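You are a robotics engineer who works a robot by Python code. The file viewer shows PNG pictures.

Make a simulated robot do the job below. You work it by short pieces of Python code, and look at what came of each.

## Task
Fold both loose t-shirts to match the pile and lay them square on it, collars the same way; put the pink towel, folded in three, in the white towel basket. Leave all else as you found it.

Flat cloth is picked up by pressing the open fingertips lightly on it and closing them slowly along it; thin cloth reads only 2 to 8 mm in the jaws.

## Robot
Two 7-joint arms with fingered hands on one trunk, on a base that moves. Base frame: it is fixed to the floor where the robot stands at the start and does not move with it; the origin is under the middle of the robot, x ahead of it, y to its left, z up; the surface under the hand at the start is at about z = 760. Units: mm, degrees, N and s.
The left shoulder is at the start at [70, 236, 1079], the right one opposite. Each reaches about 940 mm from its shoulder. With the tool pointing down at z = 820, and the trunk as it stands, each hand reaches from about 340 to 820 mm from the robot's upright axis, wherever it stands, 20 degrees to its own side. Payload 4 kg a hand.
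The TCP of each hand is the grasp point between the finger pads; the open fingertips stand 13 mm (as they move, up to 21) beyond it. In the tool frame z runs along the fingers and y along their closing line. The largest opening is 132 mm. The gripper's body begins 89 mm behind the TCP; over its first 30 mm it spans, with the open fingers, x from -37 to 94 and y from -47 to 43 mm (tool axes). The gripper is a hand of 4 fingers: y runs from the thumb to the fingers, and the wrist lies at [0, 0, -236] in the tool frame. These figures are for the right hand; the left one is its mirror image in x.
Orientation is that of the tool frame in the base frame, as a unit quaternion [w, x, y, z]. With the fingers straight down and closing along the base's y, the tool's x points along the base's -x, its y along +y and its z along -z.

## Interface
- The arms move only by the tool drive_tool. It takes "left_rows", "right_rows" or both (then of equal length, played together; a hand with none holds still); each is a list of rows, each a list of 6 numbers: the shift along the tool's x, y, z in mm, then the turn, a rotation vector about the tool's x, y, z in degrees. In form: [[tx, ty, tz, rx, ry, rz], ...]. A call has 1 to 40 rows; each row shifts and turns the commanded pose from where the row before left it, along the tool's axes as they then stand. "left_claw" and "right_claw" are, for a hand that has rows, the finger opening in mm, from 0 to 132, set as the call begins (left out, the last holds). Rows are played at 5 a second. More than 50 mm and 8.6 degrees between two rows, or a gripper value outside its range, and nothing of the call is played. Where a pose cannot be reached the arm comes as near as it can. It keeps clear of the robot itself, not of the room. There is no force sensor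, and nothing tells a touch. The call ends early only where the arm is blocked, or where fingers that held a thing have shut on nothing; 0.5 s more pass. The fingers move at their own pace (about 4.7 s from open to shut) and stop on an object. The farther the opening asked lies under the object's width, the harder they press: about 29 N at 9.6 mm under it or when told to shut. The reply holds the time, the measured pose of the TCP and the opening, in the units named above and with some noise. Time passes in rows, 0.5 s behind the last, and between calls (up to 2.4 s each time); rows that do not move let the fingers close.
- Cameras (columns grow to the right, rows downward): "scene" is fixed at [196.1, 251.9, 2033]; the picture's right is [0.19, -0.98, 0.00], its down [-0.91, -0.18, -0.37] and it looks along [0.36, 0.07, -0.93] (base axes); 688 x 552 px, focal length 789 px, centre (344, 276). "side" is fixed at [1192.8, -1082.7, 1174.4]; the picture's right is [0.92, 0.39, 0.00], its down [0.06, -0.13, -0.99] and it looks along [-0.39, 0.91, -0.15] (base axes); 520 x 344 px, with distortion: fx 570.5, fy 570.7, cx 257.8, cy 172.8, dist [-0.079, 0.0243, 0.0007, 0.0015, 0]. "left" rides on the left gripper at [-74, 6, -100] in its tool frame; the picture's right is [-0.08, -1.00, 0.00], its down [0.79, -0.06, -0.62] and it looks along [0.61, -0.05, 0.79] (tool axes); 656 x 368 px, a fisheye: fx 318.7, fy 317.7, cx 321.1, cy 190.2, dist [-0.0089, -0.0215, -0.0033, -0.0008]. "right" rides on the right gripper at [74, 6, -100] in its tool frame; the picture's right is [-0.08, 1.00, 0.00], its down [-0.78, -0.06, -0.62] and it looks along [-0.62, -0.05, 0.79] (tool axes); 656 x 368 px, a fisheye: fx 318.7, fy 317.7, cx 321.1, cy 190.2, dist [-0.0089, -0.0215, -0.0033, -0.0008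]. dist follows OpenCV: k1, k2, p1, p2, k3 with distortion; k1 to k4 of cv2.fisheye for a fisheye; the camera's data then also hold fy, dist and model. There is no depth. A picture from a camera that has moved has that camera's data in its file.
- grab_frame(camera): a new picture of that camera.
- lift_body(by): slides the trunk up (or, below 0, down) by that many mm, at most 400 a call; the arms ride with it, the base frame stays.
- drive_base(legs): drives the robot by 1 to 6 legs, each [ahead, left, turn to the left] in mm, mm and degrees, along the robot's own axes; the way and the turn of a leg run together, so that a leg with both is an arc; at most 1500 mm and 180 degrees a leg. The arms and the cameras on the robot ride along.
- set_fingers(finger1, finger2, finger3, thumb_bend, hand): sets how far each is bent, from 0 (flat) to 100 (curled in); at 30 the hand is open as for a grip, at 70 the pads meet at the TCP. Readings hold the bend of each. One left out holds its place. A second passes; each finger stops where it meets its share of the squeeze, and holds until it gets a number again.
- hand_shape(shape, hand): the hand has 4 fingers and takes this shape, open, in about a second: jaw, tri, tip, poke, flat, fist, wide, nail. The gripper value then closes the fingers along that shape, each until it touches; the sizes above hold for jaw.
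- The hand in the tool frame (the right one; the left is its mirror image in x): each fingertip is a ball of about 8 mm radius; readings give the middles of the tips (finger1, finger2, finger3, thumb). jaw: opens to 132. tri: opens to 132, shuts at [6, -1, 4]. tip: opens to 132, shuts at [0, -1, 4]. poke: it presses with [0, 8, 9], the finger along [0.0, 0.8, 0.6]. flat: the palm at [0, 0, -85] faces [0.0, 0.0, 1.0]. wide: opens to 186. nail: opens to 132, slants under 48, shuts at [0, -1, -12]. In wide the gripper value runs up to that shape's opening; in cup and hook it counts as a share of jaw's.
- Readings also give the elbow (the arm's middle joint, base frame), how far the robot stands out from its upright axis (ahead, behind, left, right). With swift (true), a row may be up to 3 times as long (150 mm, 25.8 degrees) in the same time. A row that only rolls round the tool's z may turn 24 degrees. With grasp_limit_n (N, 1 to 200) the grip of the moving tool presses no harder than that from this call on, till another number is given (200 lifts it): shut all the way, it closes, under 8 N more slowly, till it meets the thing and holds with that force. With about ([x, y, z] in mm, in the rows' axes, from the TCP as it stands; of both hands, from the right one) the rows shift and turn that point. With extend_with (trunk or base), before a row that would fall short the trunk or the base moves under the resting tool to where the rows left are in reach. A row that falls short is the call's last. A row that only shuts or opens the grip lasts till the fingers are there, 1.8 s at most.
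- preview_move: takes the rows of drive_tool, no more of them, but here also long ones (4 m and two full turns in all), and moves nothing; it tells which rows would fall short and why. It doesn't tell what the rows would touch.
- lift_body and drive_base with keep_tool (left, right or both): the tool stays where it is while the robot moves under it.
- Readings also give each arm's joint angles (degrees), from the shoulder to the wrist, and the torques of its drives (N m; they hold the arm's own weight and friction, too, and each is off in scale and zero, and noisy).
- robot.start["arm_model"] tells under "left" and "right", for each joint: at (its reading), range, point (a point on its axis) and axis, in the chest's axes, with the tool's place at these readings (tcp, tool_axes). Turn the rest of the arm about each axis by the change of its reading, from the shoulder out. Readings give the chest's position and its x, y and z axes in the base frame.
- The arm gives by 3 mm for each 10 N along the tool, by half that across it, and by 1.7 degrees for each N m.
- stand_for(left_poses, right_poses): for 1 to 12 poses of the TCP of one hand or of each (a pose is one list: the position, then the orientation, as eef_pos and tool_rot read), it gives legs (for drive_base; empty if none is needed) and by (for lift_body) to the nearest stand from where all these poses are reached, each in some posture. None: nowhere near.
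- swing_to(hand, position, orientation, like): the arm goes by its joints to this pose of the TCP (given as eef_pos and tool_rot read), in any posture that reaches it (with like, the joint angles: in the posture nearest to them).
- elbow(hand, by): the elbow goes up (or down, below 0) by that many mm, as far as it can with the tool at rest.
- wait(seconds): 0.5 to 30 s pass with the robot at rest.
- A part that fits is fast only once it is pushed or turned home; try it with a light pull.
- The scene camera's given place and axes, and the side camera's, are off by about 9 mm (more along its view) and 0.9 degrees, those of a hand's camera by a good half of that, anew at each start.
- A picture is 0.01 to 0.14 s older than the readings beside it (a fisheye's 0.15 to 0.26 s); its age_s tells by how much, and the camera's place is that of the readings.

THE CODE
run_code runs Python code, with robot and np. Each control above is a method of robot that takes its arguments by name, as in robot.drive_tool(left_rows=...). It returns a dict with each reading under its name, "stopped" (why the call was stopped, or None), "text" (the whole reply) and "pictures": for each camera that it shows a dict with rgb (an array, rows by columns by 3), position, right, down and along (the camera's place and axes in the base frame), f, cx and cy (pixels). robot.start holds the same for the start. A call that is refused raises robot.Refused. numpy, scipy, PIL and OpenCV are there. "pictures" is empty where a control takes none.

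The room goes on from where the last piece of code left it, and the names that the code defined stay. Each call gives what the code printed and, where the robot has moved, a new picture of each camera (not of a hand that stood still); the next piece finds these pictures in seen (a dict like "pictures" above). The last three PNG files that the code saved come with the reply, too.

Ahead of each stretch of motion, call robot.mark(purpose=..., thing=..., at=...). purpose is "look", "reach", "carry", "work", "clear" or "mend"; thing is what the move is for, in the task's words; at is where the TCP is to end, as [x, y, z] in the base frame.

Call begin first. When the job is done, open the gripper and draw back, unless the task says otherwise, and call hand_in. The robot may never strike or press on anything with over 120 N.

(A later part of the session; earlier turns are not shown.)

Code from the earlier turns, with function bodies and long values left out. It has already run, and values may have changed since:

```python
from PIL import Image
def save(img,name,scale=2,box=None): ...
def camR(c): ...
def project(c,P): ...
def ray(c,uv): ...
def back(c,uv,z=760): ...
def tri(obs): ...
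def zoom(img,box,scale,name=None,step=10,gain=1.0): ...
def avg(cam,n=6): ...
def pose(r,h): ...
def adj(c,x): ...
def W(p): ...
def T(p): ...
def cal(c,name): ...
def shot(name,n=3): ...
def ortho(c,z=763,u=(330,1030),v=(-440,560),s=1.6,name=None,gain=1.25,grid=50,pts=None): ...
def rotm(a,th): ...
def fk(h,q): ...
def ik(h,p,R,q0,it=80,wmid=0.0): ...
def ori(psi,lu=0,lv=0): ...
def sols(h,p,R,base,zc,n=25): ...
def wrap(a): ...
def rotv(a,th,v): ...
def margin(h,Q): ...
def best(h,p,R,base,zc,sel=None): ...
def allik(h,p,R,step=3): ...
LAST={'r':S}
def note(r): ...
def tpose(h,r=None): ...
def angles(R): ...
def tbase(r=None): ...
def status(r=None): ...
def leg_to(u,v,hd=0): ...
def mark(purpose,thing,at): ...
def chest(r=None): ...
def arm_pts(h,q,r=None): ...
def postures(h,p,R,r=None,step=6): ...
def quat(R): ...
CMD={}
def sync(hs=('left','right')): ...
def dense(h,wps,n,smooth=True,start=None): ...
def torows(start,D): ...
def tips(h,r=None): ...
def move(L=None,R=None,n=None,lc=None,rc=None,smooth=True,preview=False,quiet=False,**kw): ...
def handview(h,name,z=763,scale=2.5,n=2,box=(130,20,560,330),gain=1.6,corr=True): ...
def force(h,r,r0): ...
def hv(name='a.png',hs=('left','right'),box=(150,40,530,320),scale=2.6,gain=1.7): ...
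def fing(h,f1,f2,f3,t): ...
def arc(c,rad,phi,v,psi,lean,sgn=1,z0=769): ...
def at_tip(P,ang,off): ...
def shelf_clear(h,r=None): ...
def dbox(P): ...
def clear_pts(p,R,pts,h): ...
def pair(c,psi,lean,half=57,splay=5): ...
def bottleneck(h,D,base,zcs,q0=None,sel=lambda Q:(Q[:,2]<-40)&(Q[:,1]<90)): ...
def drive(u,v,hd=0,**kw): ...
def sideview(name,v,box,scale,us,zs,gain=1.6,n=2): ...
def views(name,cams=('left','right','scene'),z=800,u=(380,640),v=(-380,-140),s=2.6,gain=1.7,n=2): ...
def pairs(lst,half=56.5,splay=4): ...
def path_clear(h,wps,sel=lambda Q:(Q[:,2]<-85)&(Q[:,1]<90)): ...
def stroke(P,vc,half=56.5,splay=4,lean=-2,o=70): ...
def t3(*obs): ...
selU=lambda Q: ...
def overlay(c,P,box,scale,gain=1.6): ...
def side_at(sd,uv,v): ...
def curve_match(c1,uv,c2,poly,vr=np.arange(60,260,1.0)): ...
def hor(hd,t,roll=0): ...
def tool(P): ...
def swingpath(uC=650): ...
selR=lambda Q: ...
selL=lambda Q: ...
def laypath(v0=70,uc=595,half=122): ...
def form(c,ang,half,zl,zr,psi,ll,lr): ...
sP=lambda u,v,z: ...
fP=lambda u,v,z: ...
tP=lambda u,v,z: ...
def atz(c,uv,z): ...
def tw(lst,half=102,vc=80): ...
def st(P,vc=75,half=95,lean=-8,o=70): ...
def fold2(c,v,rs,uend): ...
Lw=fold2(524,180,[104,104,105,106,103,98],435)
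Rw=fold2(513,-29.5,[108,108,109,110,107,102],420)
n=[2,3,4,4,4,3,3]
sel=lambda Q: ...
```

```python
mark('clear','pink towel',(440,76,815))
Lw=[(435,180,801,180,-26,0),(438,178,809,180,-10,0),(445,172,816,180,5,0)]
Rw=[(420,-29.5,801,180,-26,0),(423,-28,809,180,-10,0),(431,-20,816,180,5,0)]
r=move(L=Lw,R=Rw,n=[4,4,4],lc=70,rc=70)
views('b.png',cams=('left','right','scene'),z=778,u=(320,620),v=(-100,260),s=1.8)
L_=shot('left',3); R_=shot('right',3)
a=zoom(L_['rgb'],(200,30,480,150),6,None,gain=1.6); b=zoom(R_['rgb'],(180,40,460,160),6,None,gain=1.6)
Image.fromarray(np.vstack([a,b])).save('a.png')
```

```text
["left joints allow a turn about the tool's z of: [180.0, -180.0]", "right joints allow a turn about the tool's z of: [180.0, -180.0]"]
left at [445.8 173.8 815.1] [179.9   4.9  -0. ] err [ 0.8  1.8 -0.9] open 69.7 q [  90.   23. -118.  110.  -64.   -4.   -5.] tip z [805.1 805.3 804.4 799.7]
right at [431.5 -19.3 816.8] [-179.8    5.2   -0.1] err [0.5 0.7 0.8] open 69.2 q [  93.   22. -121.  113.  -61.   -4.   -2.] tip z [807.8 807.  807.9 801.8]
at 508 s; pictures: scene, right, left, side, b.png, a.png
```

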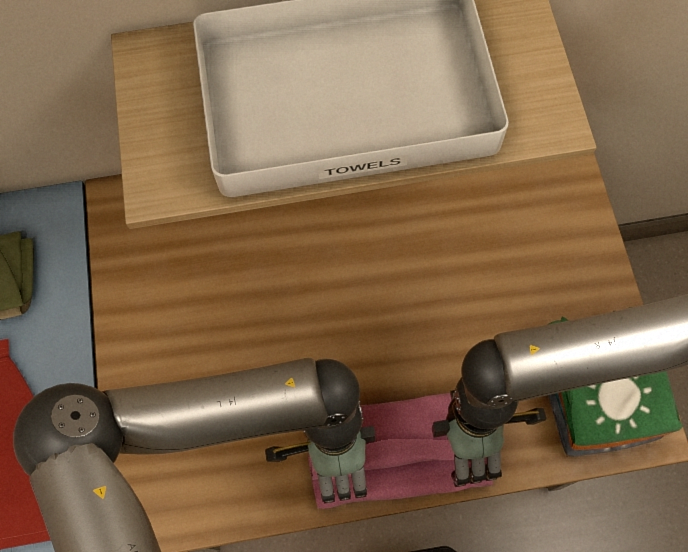

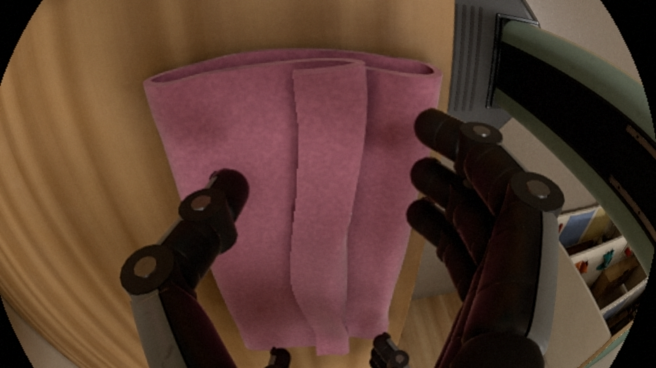

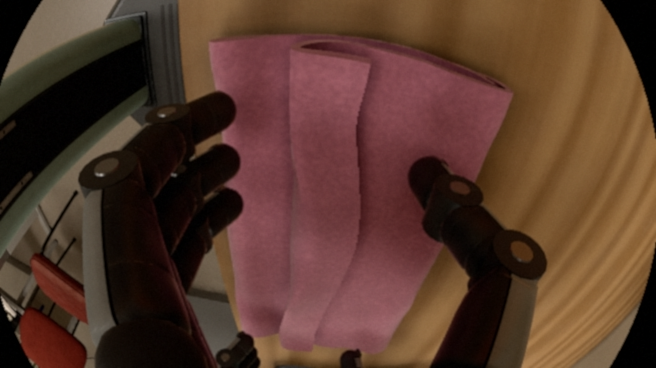

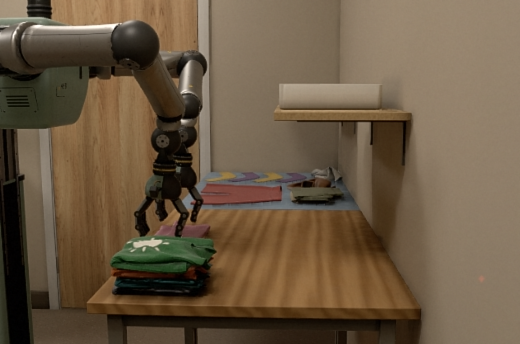

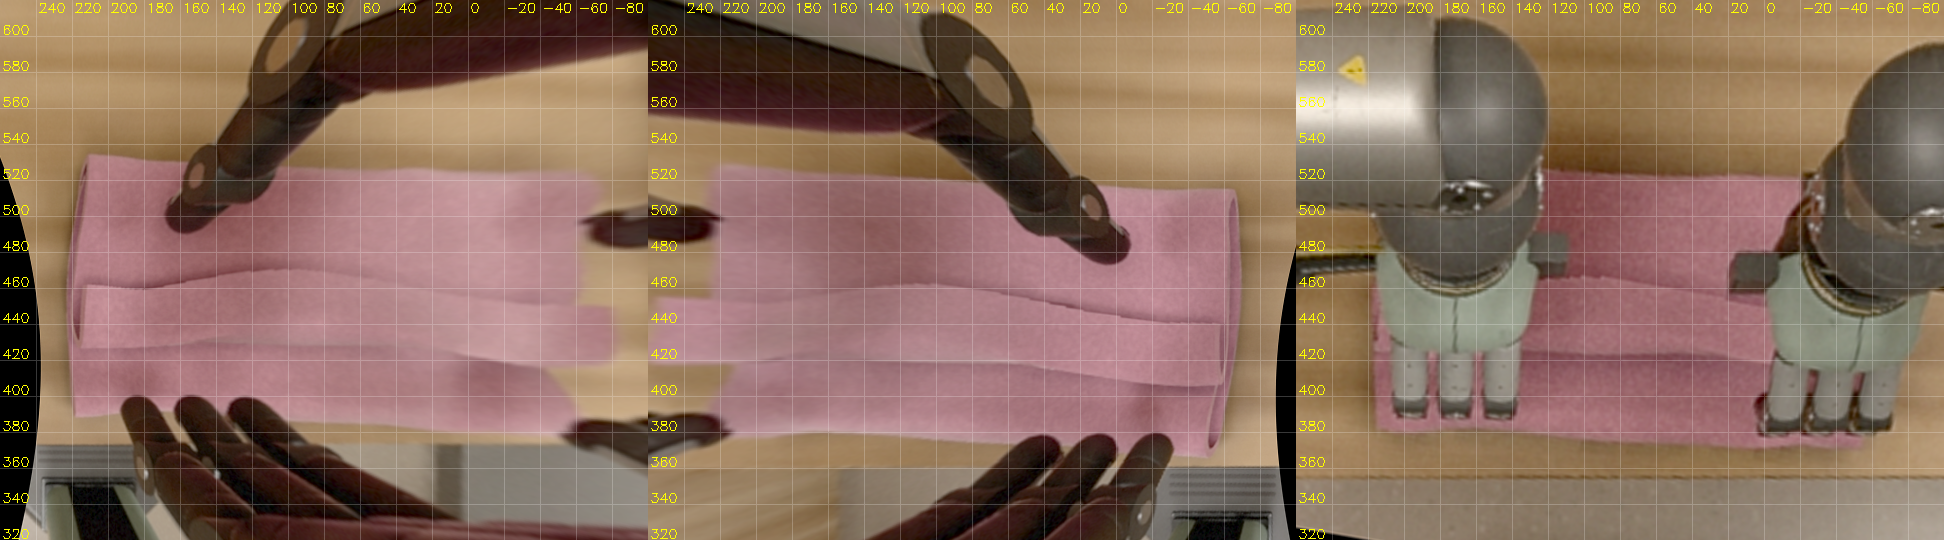

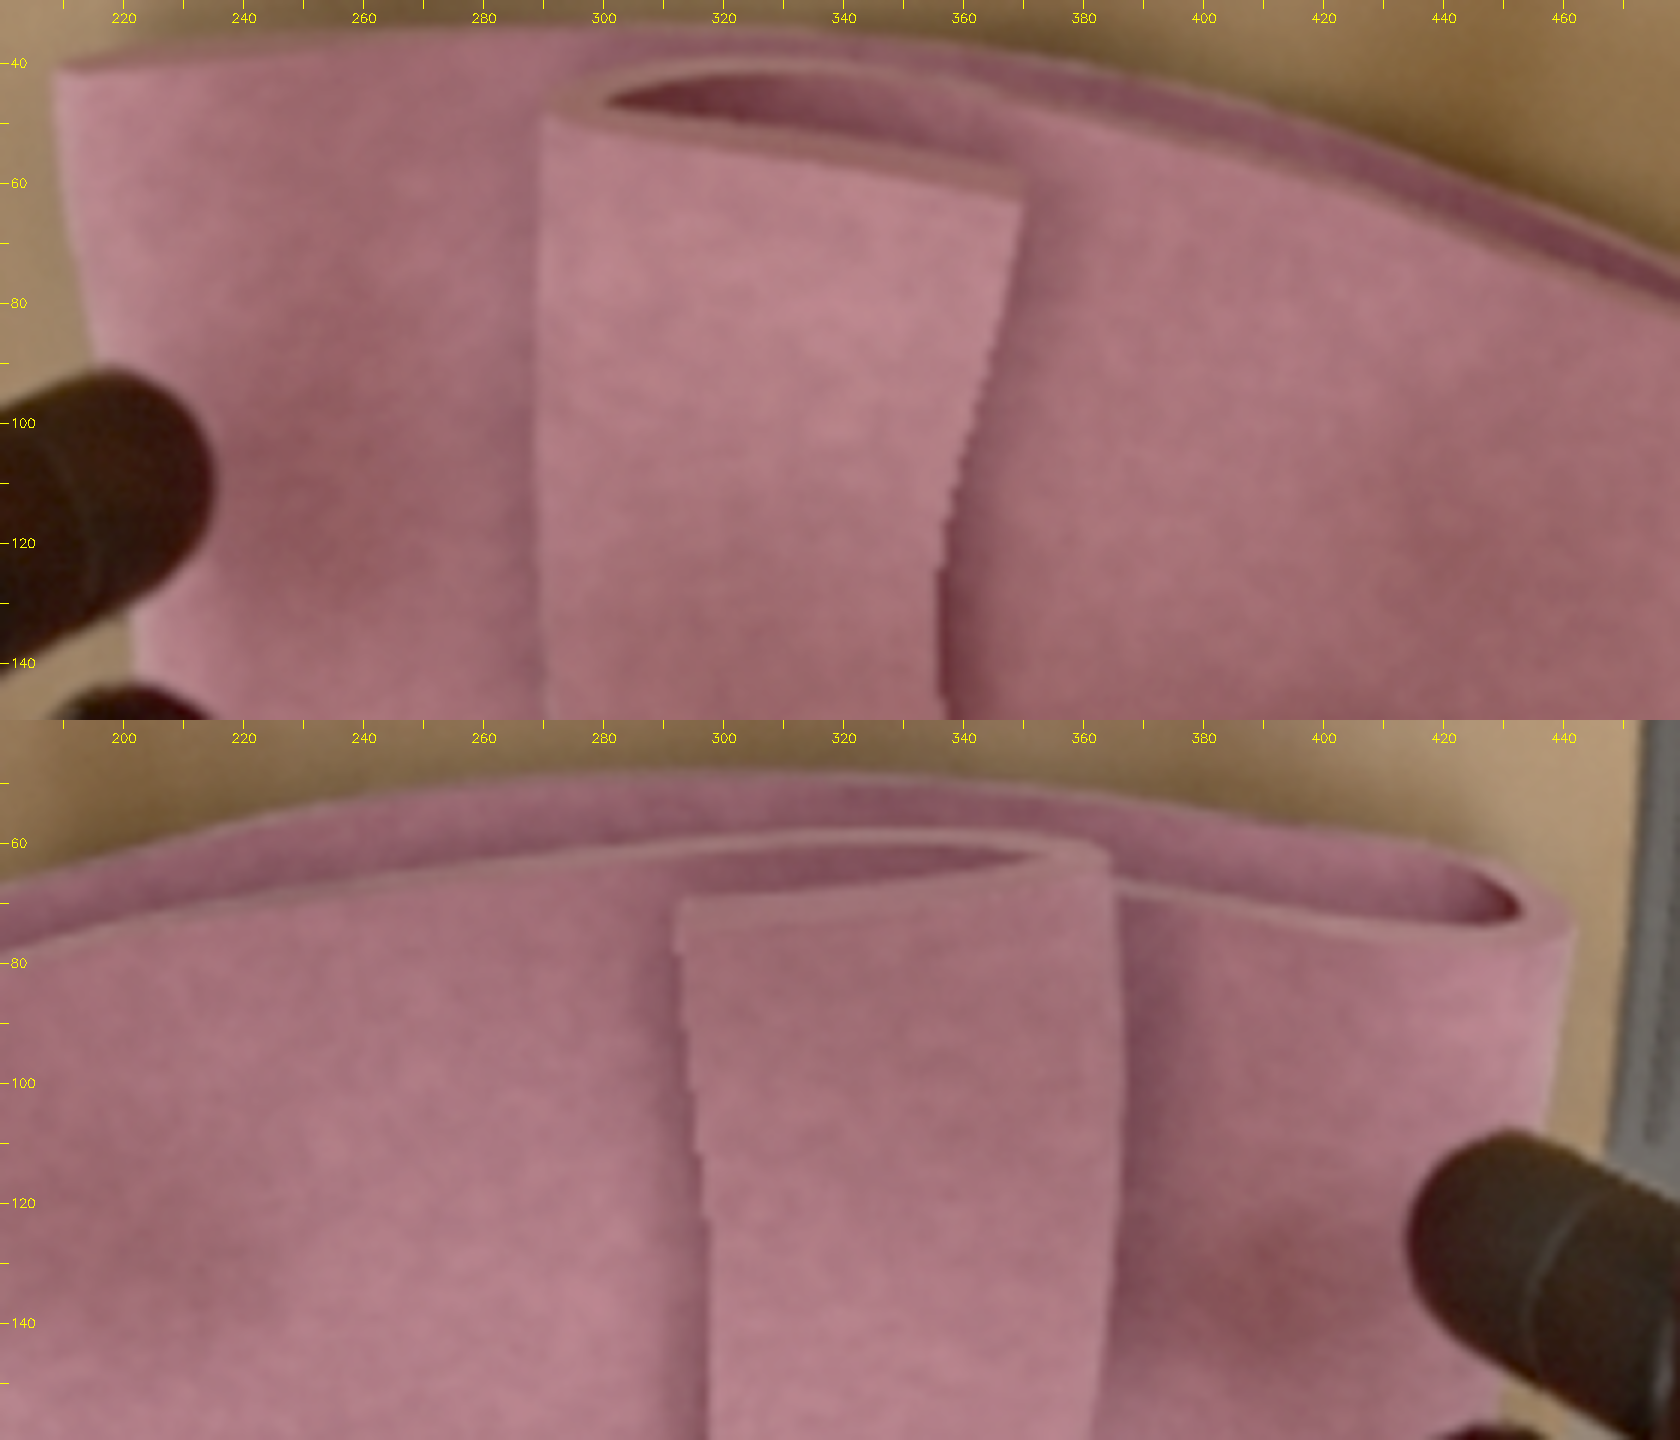

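```python
def th(u,v,z,lean,o=70): return at_tip((u,v,z),(180,lean,0),(0,-(8.5+o/2),4))
Ls=[th(480,150,790,7),th(472,146,784,7),th(420,146,784,7),th(392,146,787,7),th(370,146,789,7)]
Rs=[th(468,0,790,7),th(460,4,784,7),th(408,4,784,7),th(380,4,787,7),th(358,4,789,7)]
ns=[3,2,5,3,3]
move(L=Ls,R=Rs,n=ns,preview=True)
Ld=[th(400,155,805,5),th(440,160,782,5),th(400,160,782,-10),th(358,160,782,-35)]
Rd=[th(390,-5,805,5),th(428,-10,782,5),th(393,-10,782,-10),th(358,-10,782,-35)]
move(L=Ls+Ld,R=Rs+Rd,n=ns+[3,3,5,5],preview=True)
print(np.round(Ld[-1]))
for bu in (42,0,-40):
  for zc in (1268,1340,1400):
    print(bu,zc,[best('left',w[:3],ori(*w[3:]),np.array([bu,79,0]),zc,sel=sel) for w in (Ls[-1],Ld[-1])])
```

```text
left rows 16 max step 11.9 1.0
right rows 16 max step 11.9 1.0
every row is in reach
left rows 32 max step 19.7 5.8
right rows 32 max step 18.9 5.8
left hand would fall short: row 29, 30, 32 (row 29: the arm would meet the other arm; short by 4.0 mm and 2.0 degrees; another posture of the arm reaches the last pose; with extend_with the robot looks for a place from which the rows are in reach)
right hand would fall short: row 32 (row 32: joint 3, 5 at its end (1 is at the shoulder); short by 8.0 mm and 6.0 degrees; another posture of the arm reaches the last pose; with extend_with the robot looks for a place from which the rows are in reach)
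[320. 160. 760. 180. -35.   0.]
42 1268 [(20, [86, 17, -120, 123, -64, -13, 12], [447, 388, 1228]), (16, [32, 33, -98, 128, -54, -99, -30], [270, 479, 1007])]
42 1340 [(24, [76, 16, -123, 112, -60, -19, 3], [436, 386, 1243]), (25, [47, 21, -121, 114, -55, -90, -6], [343, 413, 1101])]
42 1400 [(25, [68, 16, -122, 102, -57, -22, -6], [418, 385, 1254]), (19, [-3, 27, -85, 100, 64, -49, -153], [94, 445, 1078])]
0 1268 [(23, [89, 17, -121, 117, -61, -8, 6], [406, 391, 1243]), (19, [33, 34, -91, 125, -60, -93, -30], [232, 480, 1010])]
0 1340 [(23, [77, 17, -120, 106, -61, -14, -3], [394, 391, 1247]), (24, [54, 18, -123, 112, -58, -83, 0], [330, 399, 1128])]
0 1400 [(25, [67, 17, -118, 96, -59, -19, -12], [375, 389, 1254]), (28, [30, 27, -119, 99, 56, -68, -117], [212, 450, 1114])]
-40 1268 [(22, [89, 18, -120, 110, -62, -4, 0], [366, 393, 1246]), (22, [37, 33, -89, 122, -61, -87, -30], [211, 479, 1022])]
-40 1340 [(23, [81, 15, -124, 101, -56, -8, -6], [362, 378, 1270]), (30, [36, 31, -116, 109, 54, -74, -120], [198, 469, 1079])]
-40 1400 [(27, [70, 15, -120, 90, -57, -12, -15], [344, 377, 1270]), (40, [25, 30, -106, 98, 44, -65, -117], [154, 462, 1112])]
at 508 s; pictures: scene, side
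```

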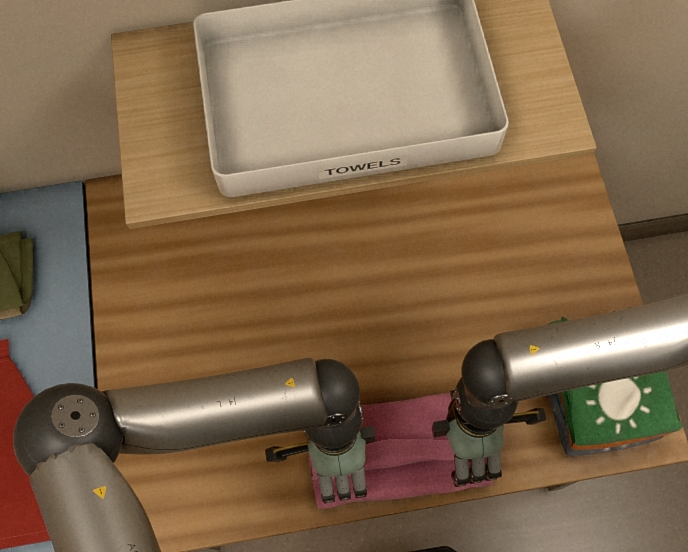

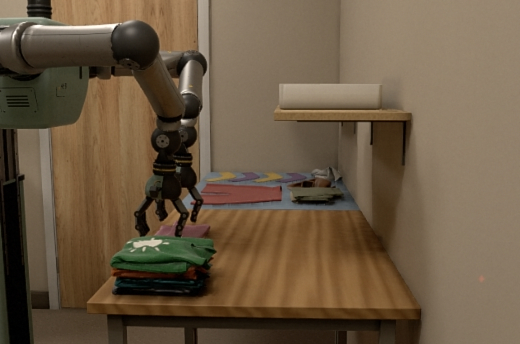

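```python
mark('work','pink towel',(325,75,795))
r=move(L=Ls,R=Rs,n=ns)
views('b.png',cams=('left','right','scene'),z=776,u=(300,600),v=(-100,260),s=1.8)
```

```text
["left joints allow a turn about the tool's z of: [190.0, -160.0]", "right joints allow a turn about the tool's z of: [160.0, -190.0]"]
left at [327.9 147.7 796.9] [179.8   6.8   0.1] err [ 0.5  1.7 -1.4] open 69.9 q [  84.   18. -119.  123.  -65.  -15.   12.] tip z [788.3 788.5 787.7 779. ]
right at [315.6   4.5 799.2] [-179.8    6.9    0.4] err [0.2 0.5 0.9] open 69.2 q [  86.   16. -122.  125.  -63.  -15.   14.] tip z [791.6 790.6 791.3 782.9]
at 512 s; pictures: scene, right, left, side, b.png
```

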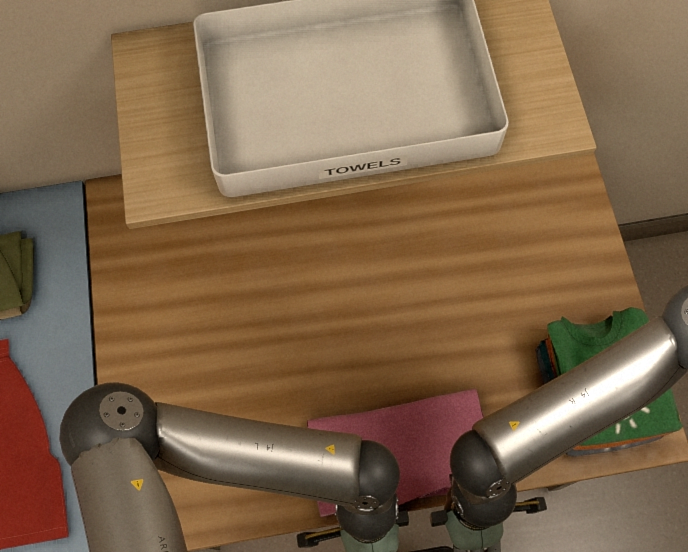

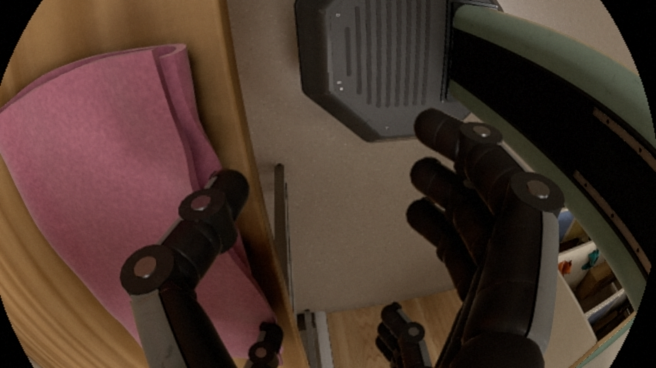

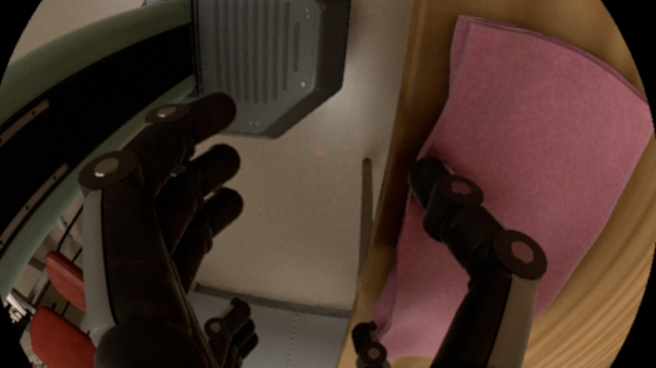

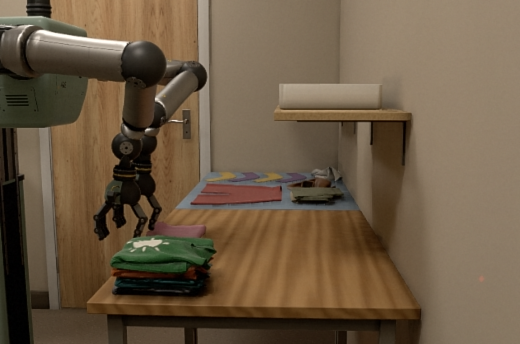

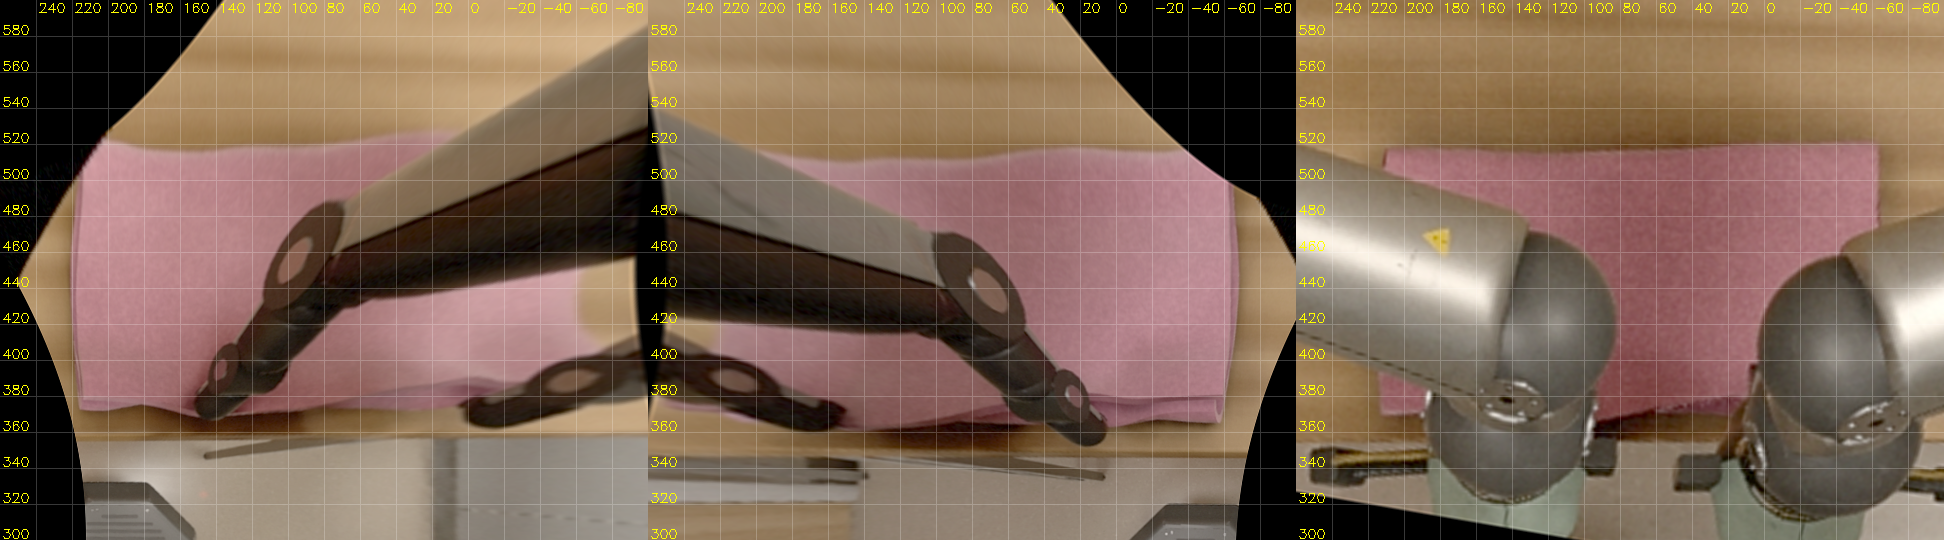

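```python
mark('reach','pink towel',(385,77,812))
Lw=[th(385,152,806,7),th(428,170,806,4)]
Rw=[th(375,-2,806,7),th(428,-16,806,4)]
r=move(L=Lw,R=Rw,n=[3,4],quiet=True)
r=note(robot.lift_body(by=120,keep_tool='both')); print(r['stopped']); sync()
drive(-88,78,0,keep_tool='both')
for h in CMD: CMD[h][3]%=360
print(CMD)
views('b.png',cams=('left','right','scene'),z=776,u=(300,600),v=(-100,260),s=1.8)
```

```text
["left joints allow a turn about the tool's z of: [180.0, -170.0]", "right joints allow a turn about the tool's z of: [170.0, -180.0]"]
None
t 519.6 base [-92.3  75.2   0.2] chest z 1389.1
left [385.3 171.9 811.3] [-179.6    4.2    0.3] open 69.9 q [  78.    14.3 -123.7   80.8  -53.5   -2.3  -21.8] elbow [ 310.6  373.4 1302.1]
right [385.6 -15.9 813.2] [-179.7    4.3    0.1] open 69.2 q [  79.6   13.4 -126.2   81.5  -51.9   -0.9  -20.3] elbow [ 315.4 -213.2 1310. ]
{'left': array([385.3, 171.9, 811.3, 180.4,   4.2,   0.3]), 'right': array([385.6, -15.9, 813.2, 180.3,   4.3,   0.1])}
at 520 s; pictures: scene, right, left, side, b.png
```

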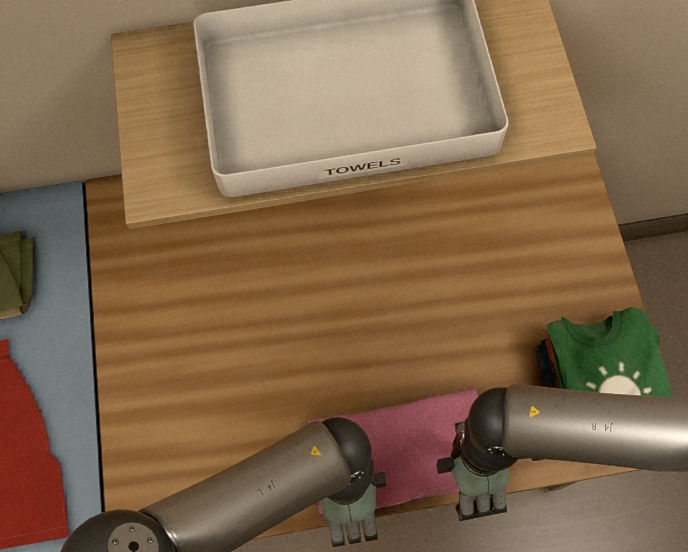

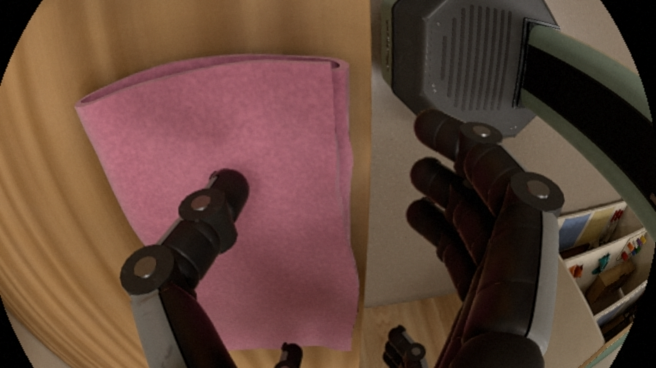

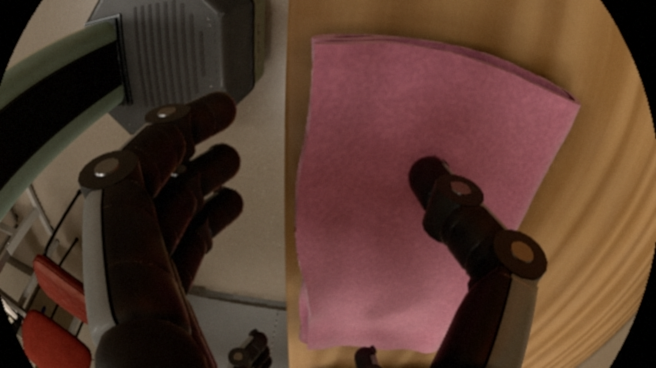

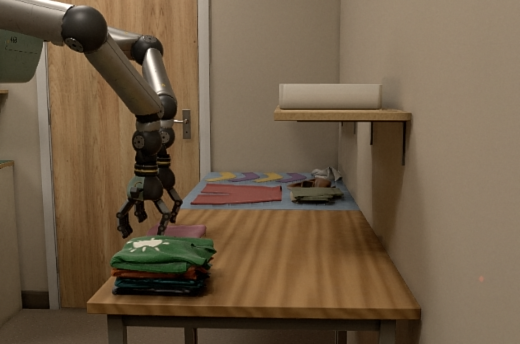

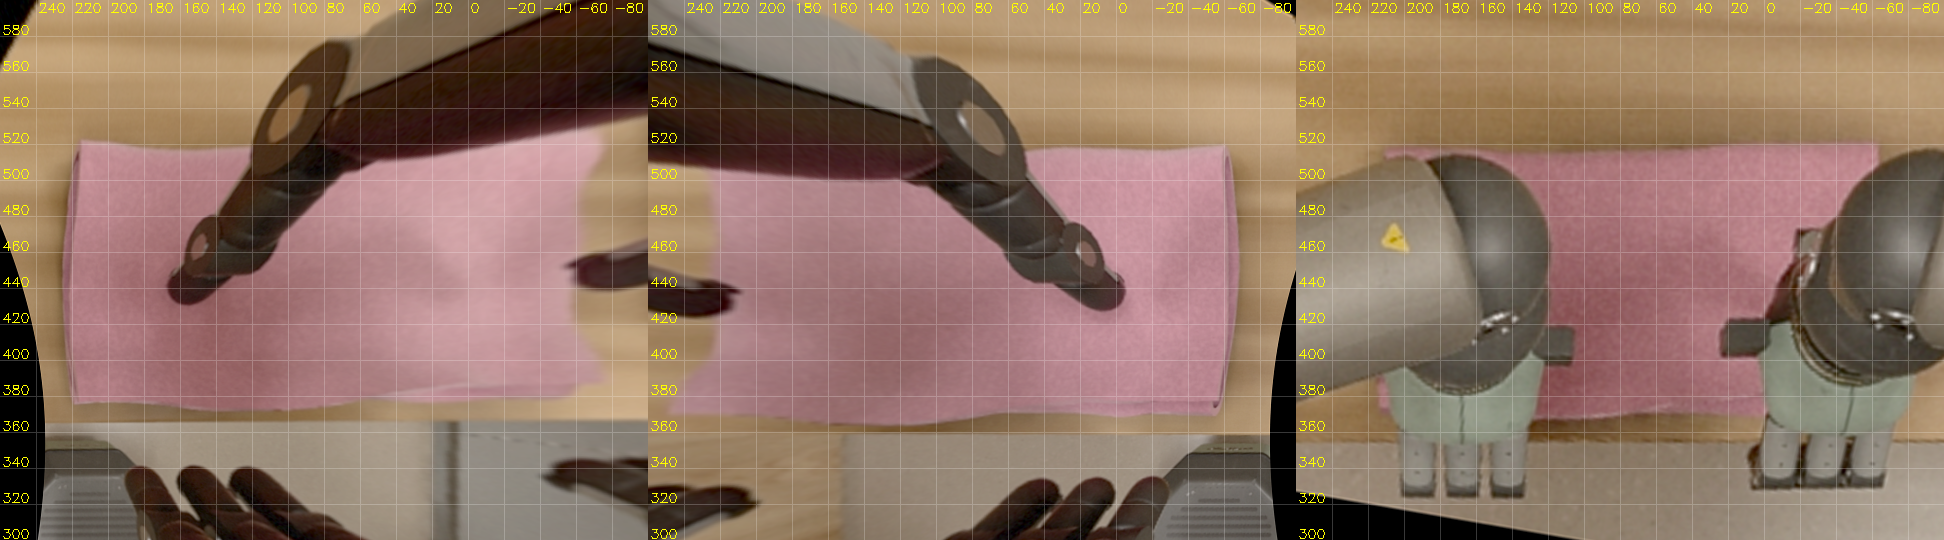

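```python
mark('reach','pink towel',(405,77,785))
rl=fing('left',29,29,29,66); rr_=fing('right',29,29,29,66)
tl=np.array(rl['left_fingertips'])[3]; tr=np.array(rr_['right_fingertips'])[3]; print(tl,tr)
TO=(0,-15,3.3)
def tb(u,v,z,lean): return at_tip((u,v,z),(180,lean,0),TO)
La=[tb(417,171,795,-8),tb(418,171,779.5,-10)]; Ra=[tb(417,-17,795,-8),tb(418,-17,778.7,-10)]
Ld=[tb(390,171,779.5,-26),tb(363,171,779.5,-42)]; Rd=[tb(390,-17,778.7,-26),tb(363,-17,778.7,-42)]
Lu=[(385,171,860,180,-42,0),(430,171,1050,180,-42,0),(520,171,1340,180,-42,0)]; Ru=[(w[0],-17)+w[2:] for w in Lu]
move(L=La+Ld+Lu,R=Ra+Rd+Ru,n=[3,3,5,5,4,6,9],preview=True)
```

```text
left open 71.4 [34.0, 35.0, 34.0, 66.0] [[-23.0, 67.4, 6.0], [0.3, 65.3, 6.4], [22.6, 67.8, 6.1], [-0.2, -16.1, 4.0]]
right open 72.6 [33.0, 35.0, 33.0, 66.0] [[23.4, 67.8, 6.1], [0.3, 65.9, 6.0], [-23.2, 68.8, 6.4], [0.4, -16.0, 3.7]]
[ -0.2 -16.1   4. ] [  0.4 -16.    3.7]
left rows 35 max step 34.4 5.5
right rows 35 max step 34.4 5.5
every row is in reach
at 522 s; pictures: scene, right, left, side
```

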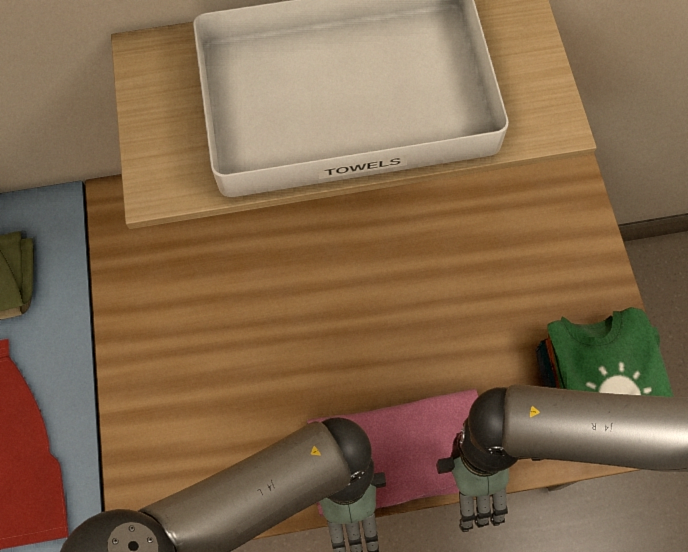

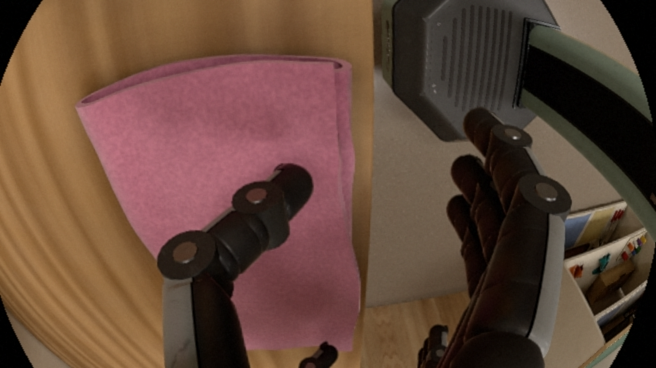

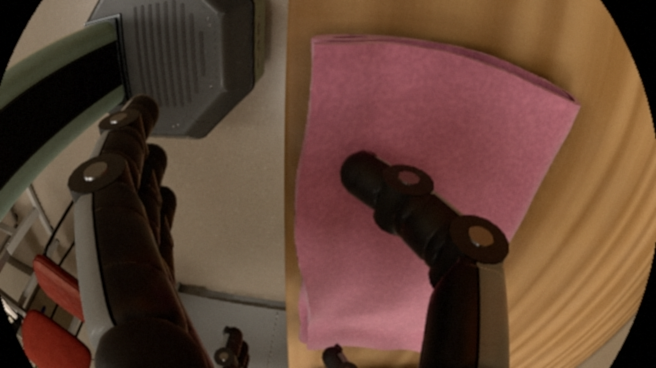

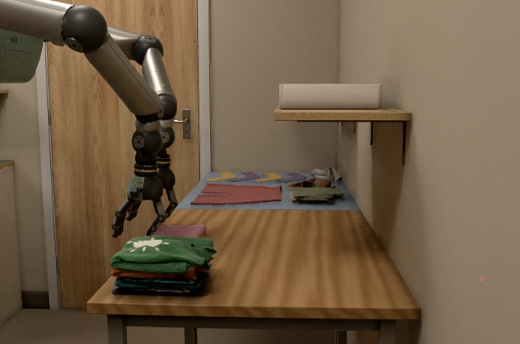

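```python
TO=(0,-16,3.8)
r0=LAST['r']
La=[tb(417,171,795,-6),tb(418,171,779.5,-10)]; Ra=[tb(417,-17,795,-6),tb(418,-17,778.7,-10)]
r=move(L=La,R=Ra,n=[3,3],quiet=True)
print(force('left',r,r0),force('right',r,r0)); print(tips('left'),tips('right'))
mark('work','pink towel',(375,77,772))
r=move(L=[tb(392,171,779.5,-25)],R=[tb(392,-17,778.7,-25)],n=[6],quiet=True)
print(tips('left'),tips('right'))
views('b.png',cams=('left','right','scene'),z=776,u=(280,580),v=(-100,260),s=1.8)
```

```text
["left joints allow a turn about the tool's z of: [160.0, -360.0]", "right joints allow a turn about the tool's z of: [360.0, -160.0]"]
[ 1.5 -0.2 -0.7] [1.1 0.2 0.7]
[[326.7 194.8 764.8]
 [327.7 171.9 764.1]
 [327.3 148.1 764.6]
 [415.6 171.1 781. ]] [[327.8 -40.2 763. ]
 [327.1 -17.3 762.9]
 [326.9   5.3 762.5]
 [415.6 -17.5 780.6]]
["left joints allow a turn about the tool's z of: [170.0, -350.0]", "right joints allow a turn about the tool's z of: [360.0, -170.0]"]
[[308.1 193.4 741.7]
 [309.4 170.5 741.3]
 [309.  146.7 741.7]
 [389.3 170.  781.5]] [[308.9 -40.2 740.4]
 [308.2 -17.3 740.1]
 [308.2   5.3 739.6]
 [390.3 -16.8 778.8]]
at 525 s; pictures: scene, right, left, side, b.png
```

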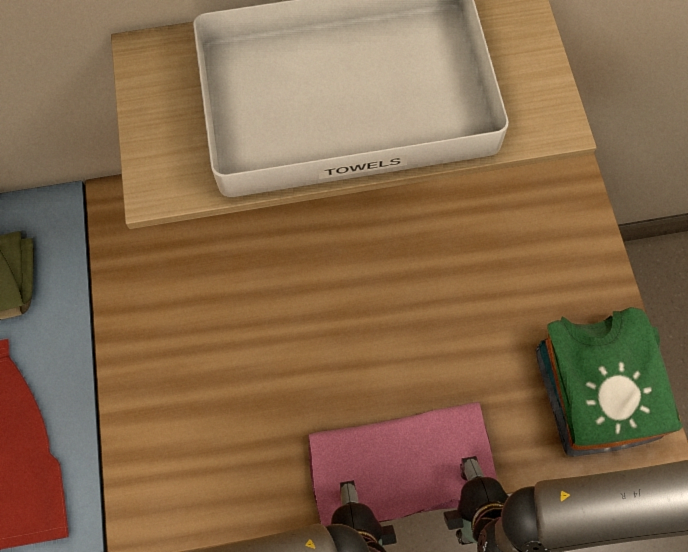

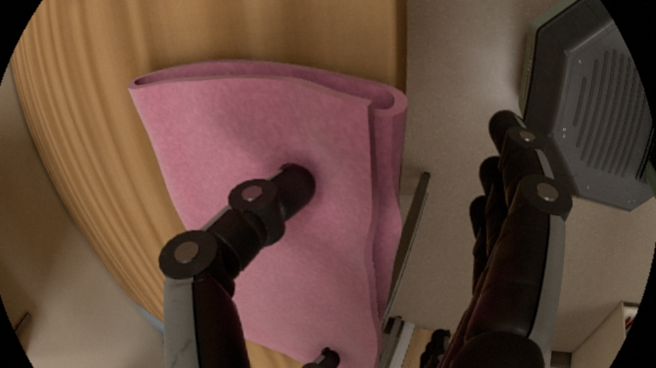

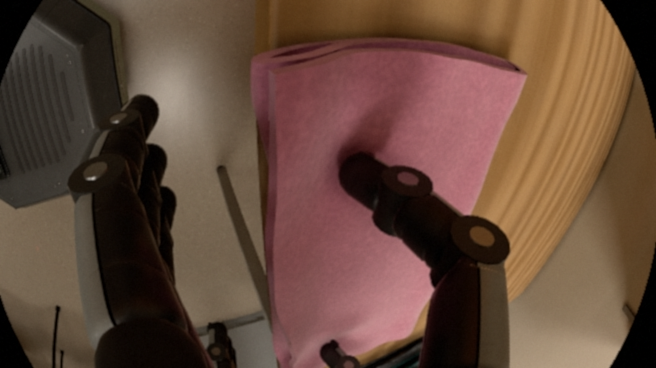

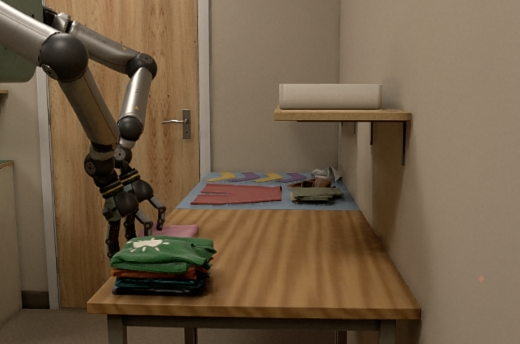

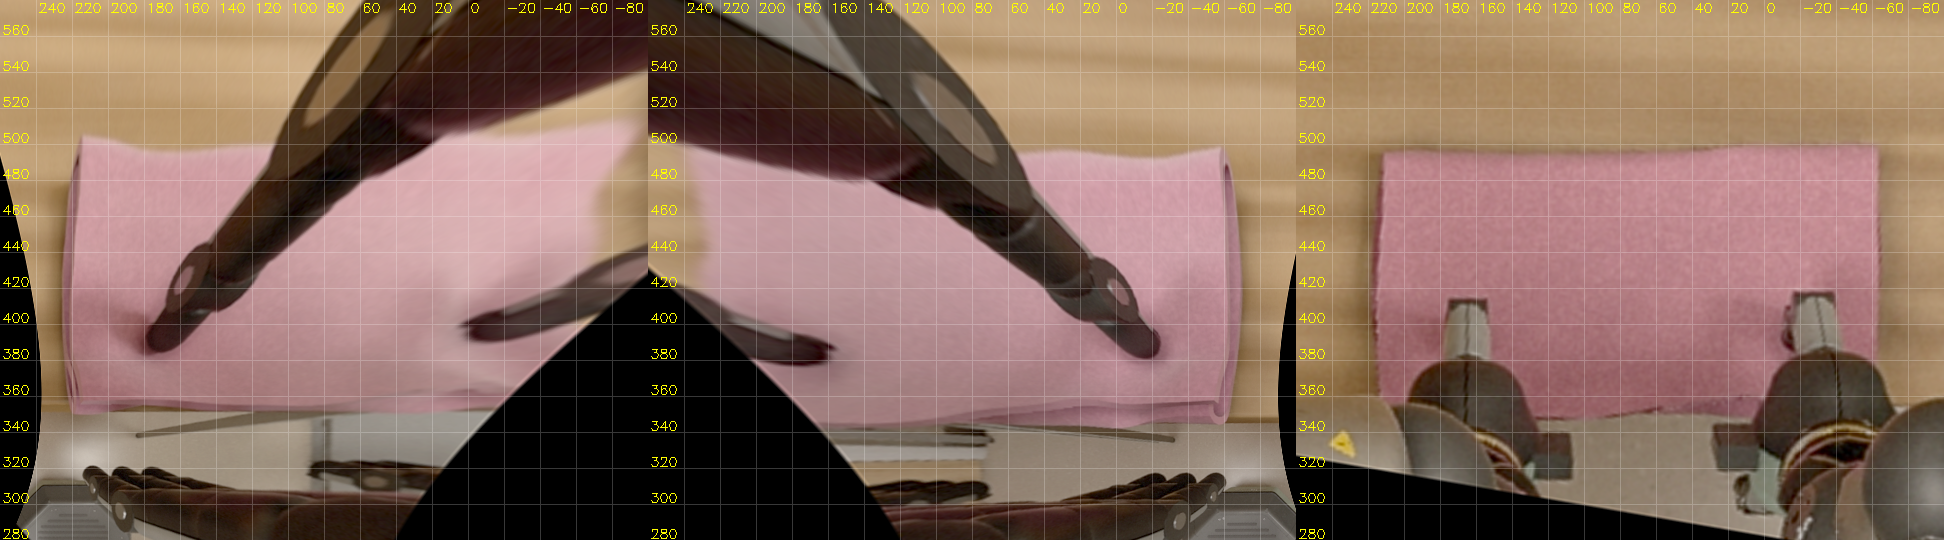

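```python
mark('work','pink towel',(349,77,772))
r=move(L=[tb(363,171,779.7,-42)],R=[tb(363,-17,778.7,-42)],n=[6])
print(tips('left'),tips('right'))
views('b.png',cams=('left','right','scene'),z=770,u=(260,560),v=(-100,260),s=1.8)
hv('a.png',('left','right'),(100,20,560,300),2.1,1.6)
```

```text
["left joints allow a turn about the tool's z of: [170.0, -360.0]", "right joints allow a turn about the tool's z of: [360.0, -170.0]"]
left at [348.2 171.  772. ] [179.9 -41.9   0.2] err [-0.4 -0.   0.2] open 78.5 q [  66.   14. -142.   98.  -12.  -71.  -29.] tip z [710.3 710.4 710.6 772.3]
right at [348.1 -17.3 771.5] [179.9 -42.   -0.1] err [-0.5 -0.3  0.7] open 78.8 q [  66.   14. -142.   98.  -13.  -71.  -27.] tip z [710.3 709.8 709.4 771. ]
[[294.  194.2 718.3]
 [295.3 171.3 718.4]
 [294.6 147.5 718.6]
 [359.8 170.6 780.3]] [[294.7 -40.2 718.3]
 [294.1 -17.3 717.8]
 [294.2   5.3 717.4]
 [361.1 -16.8 779. ]]
at 527 s; pictures: scene, right, left, side, b.png, a.png
```

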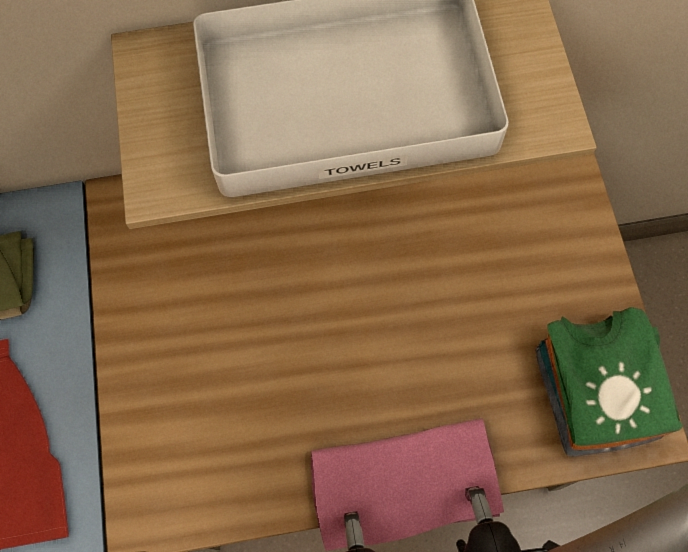

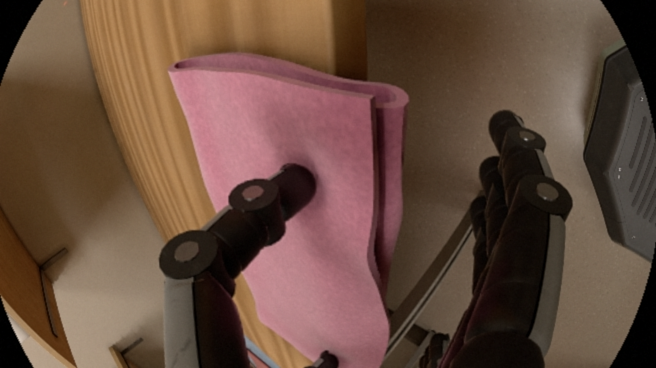

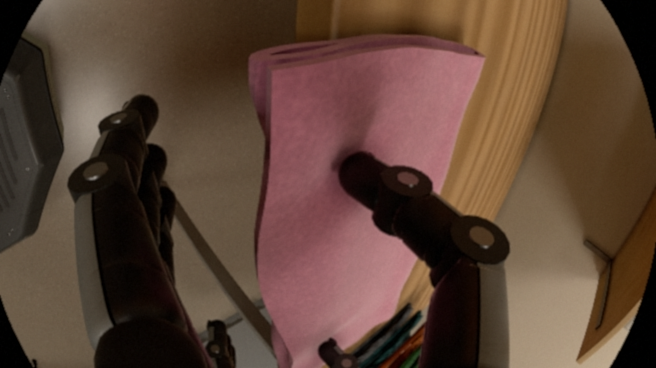

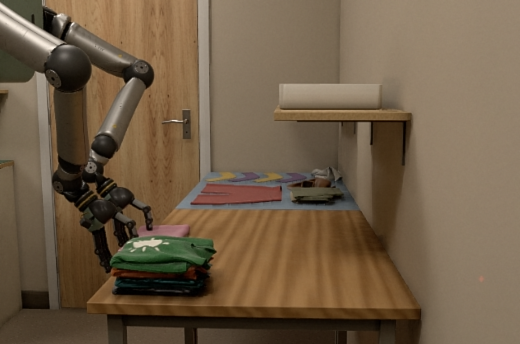

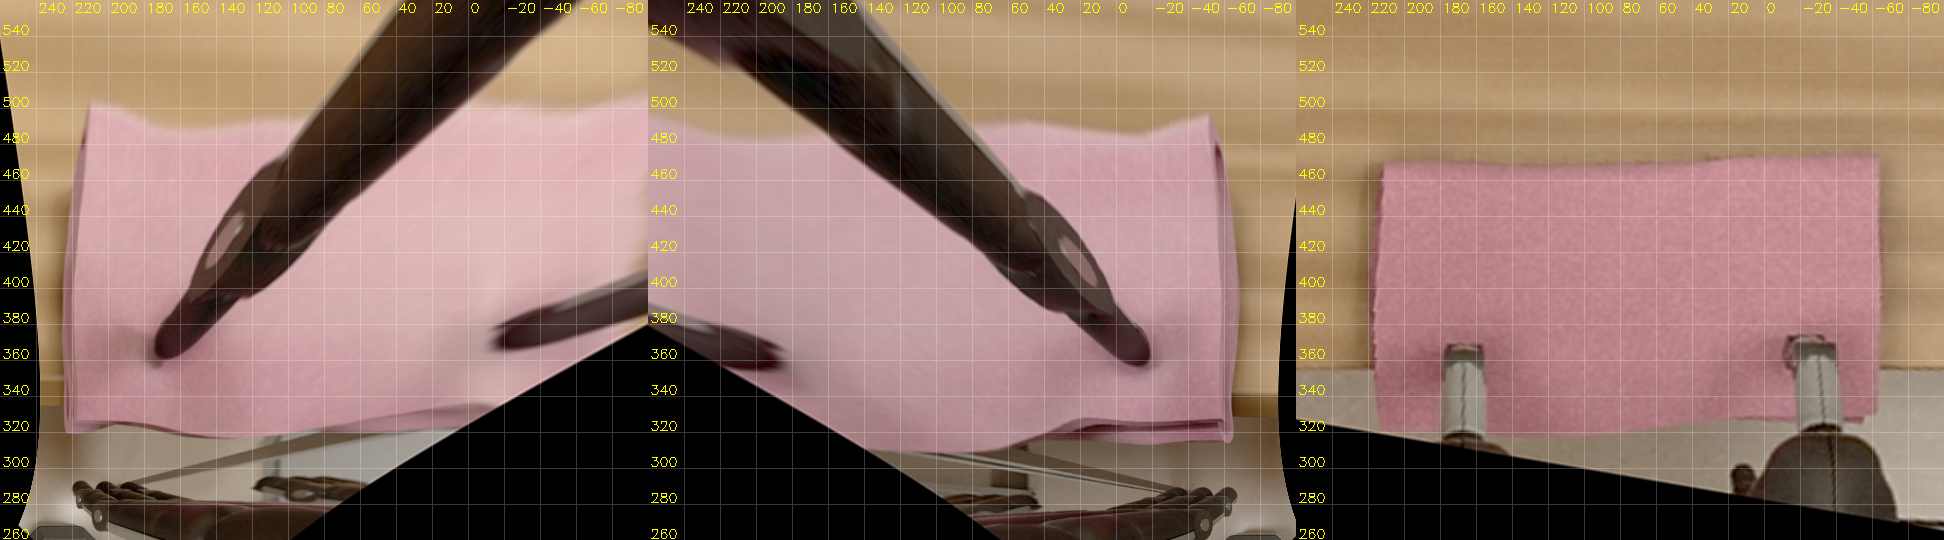

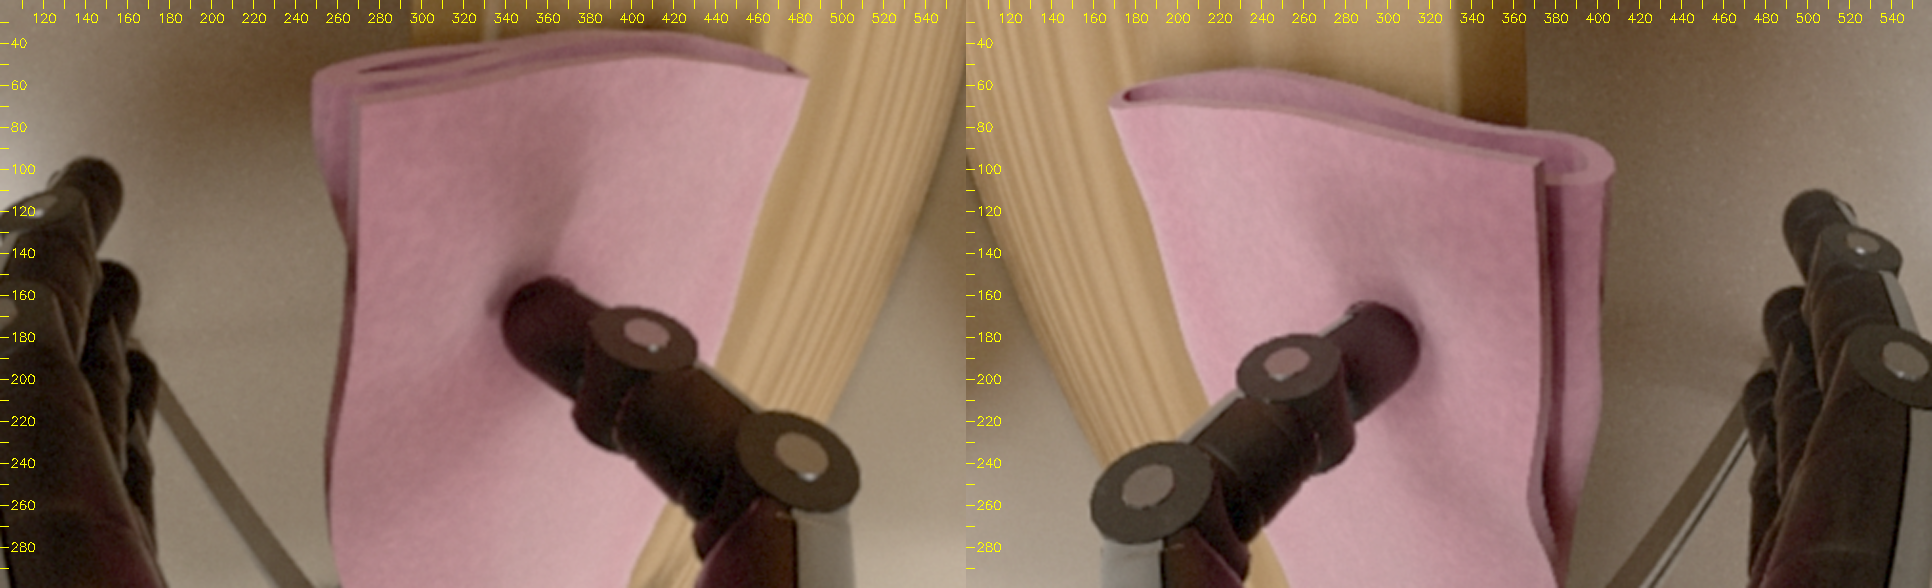

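```python
mark('reach','pink towel',(349,77,772))
for h in ('left','right'):
    r=note(robot.set_fingers(finger1=66,finger2=68,finger3=66,hand=h))
r=note(robot.wait(seconds=0.6))
for h in ('left','right'): print(r[h+'_bend'],r[h+'_fingertips'])
hv('a.png',('left','right'),(100,20,560,300),2.1,1.6)
```

```text
[66.0, 67.0, 65.0, 66.0] [[-22.9, 14.7, 5.4], [-0.5, 12.9, 6.8], [23.9, 16.6, 6.2], [-0.8, -16.9, 4.1]]
[66.0, 67.0, 65.0, 65.0] [[22.7, 14.9, 4.7], [0.4, 13.0, 5.8], [-23.5, 16.2, 5.4], [-0.6, -19.1, 3.5]]
at 531 s; pictures: scene, right, left, side, a.png
```

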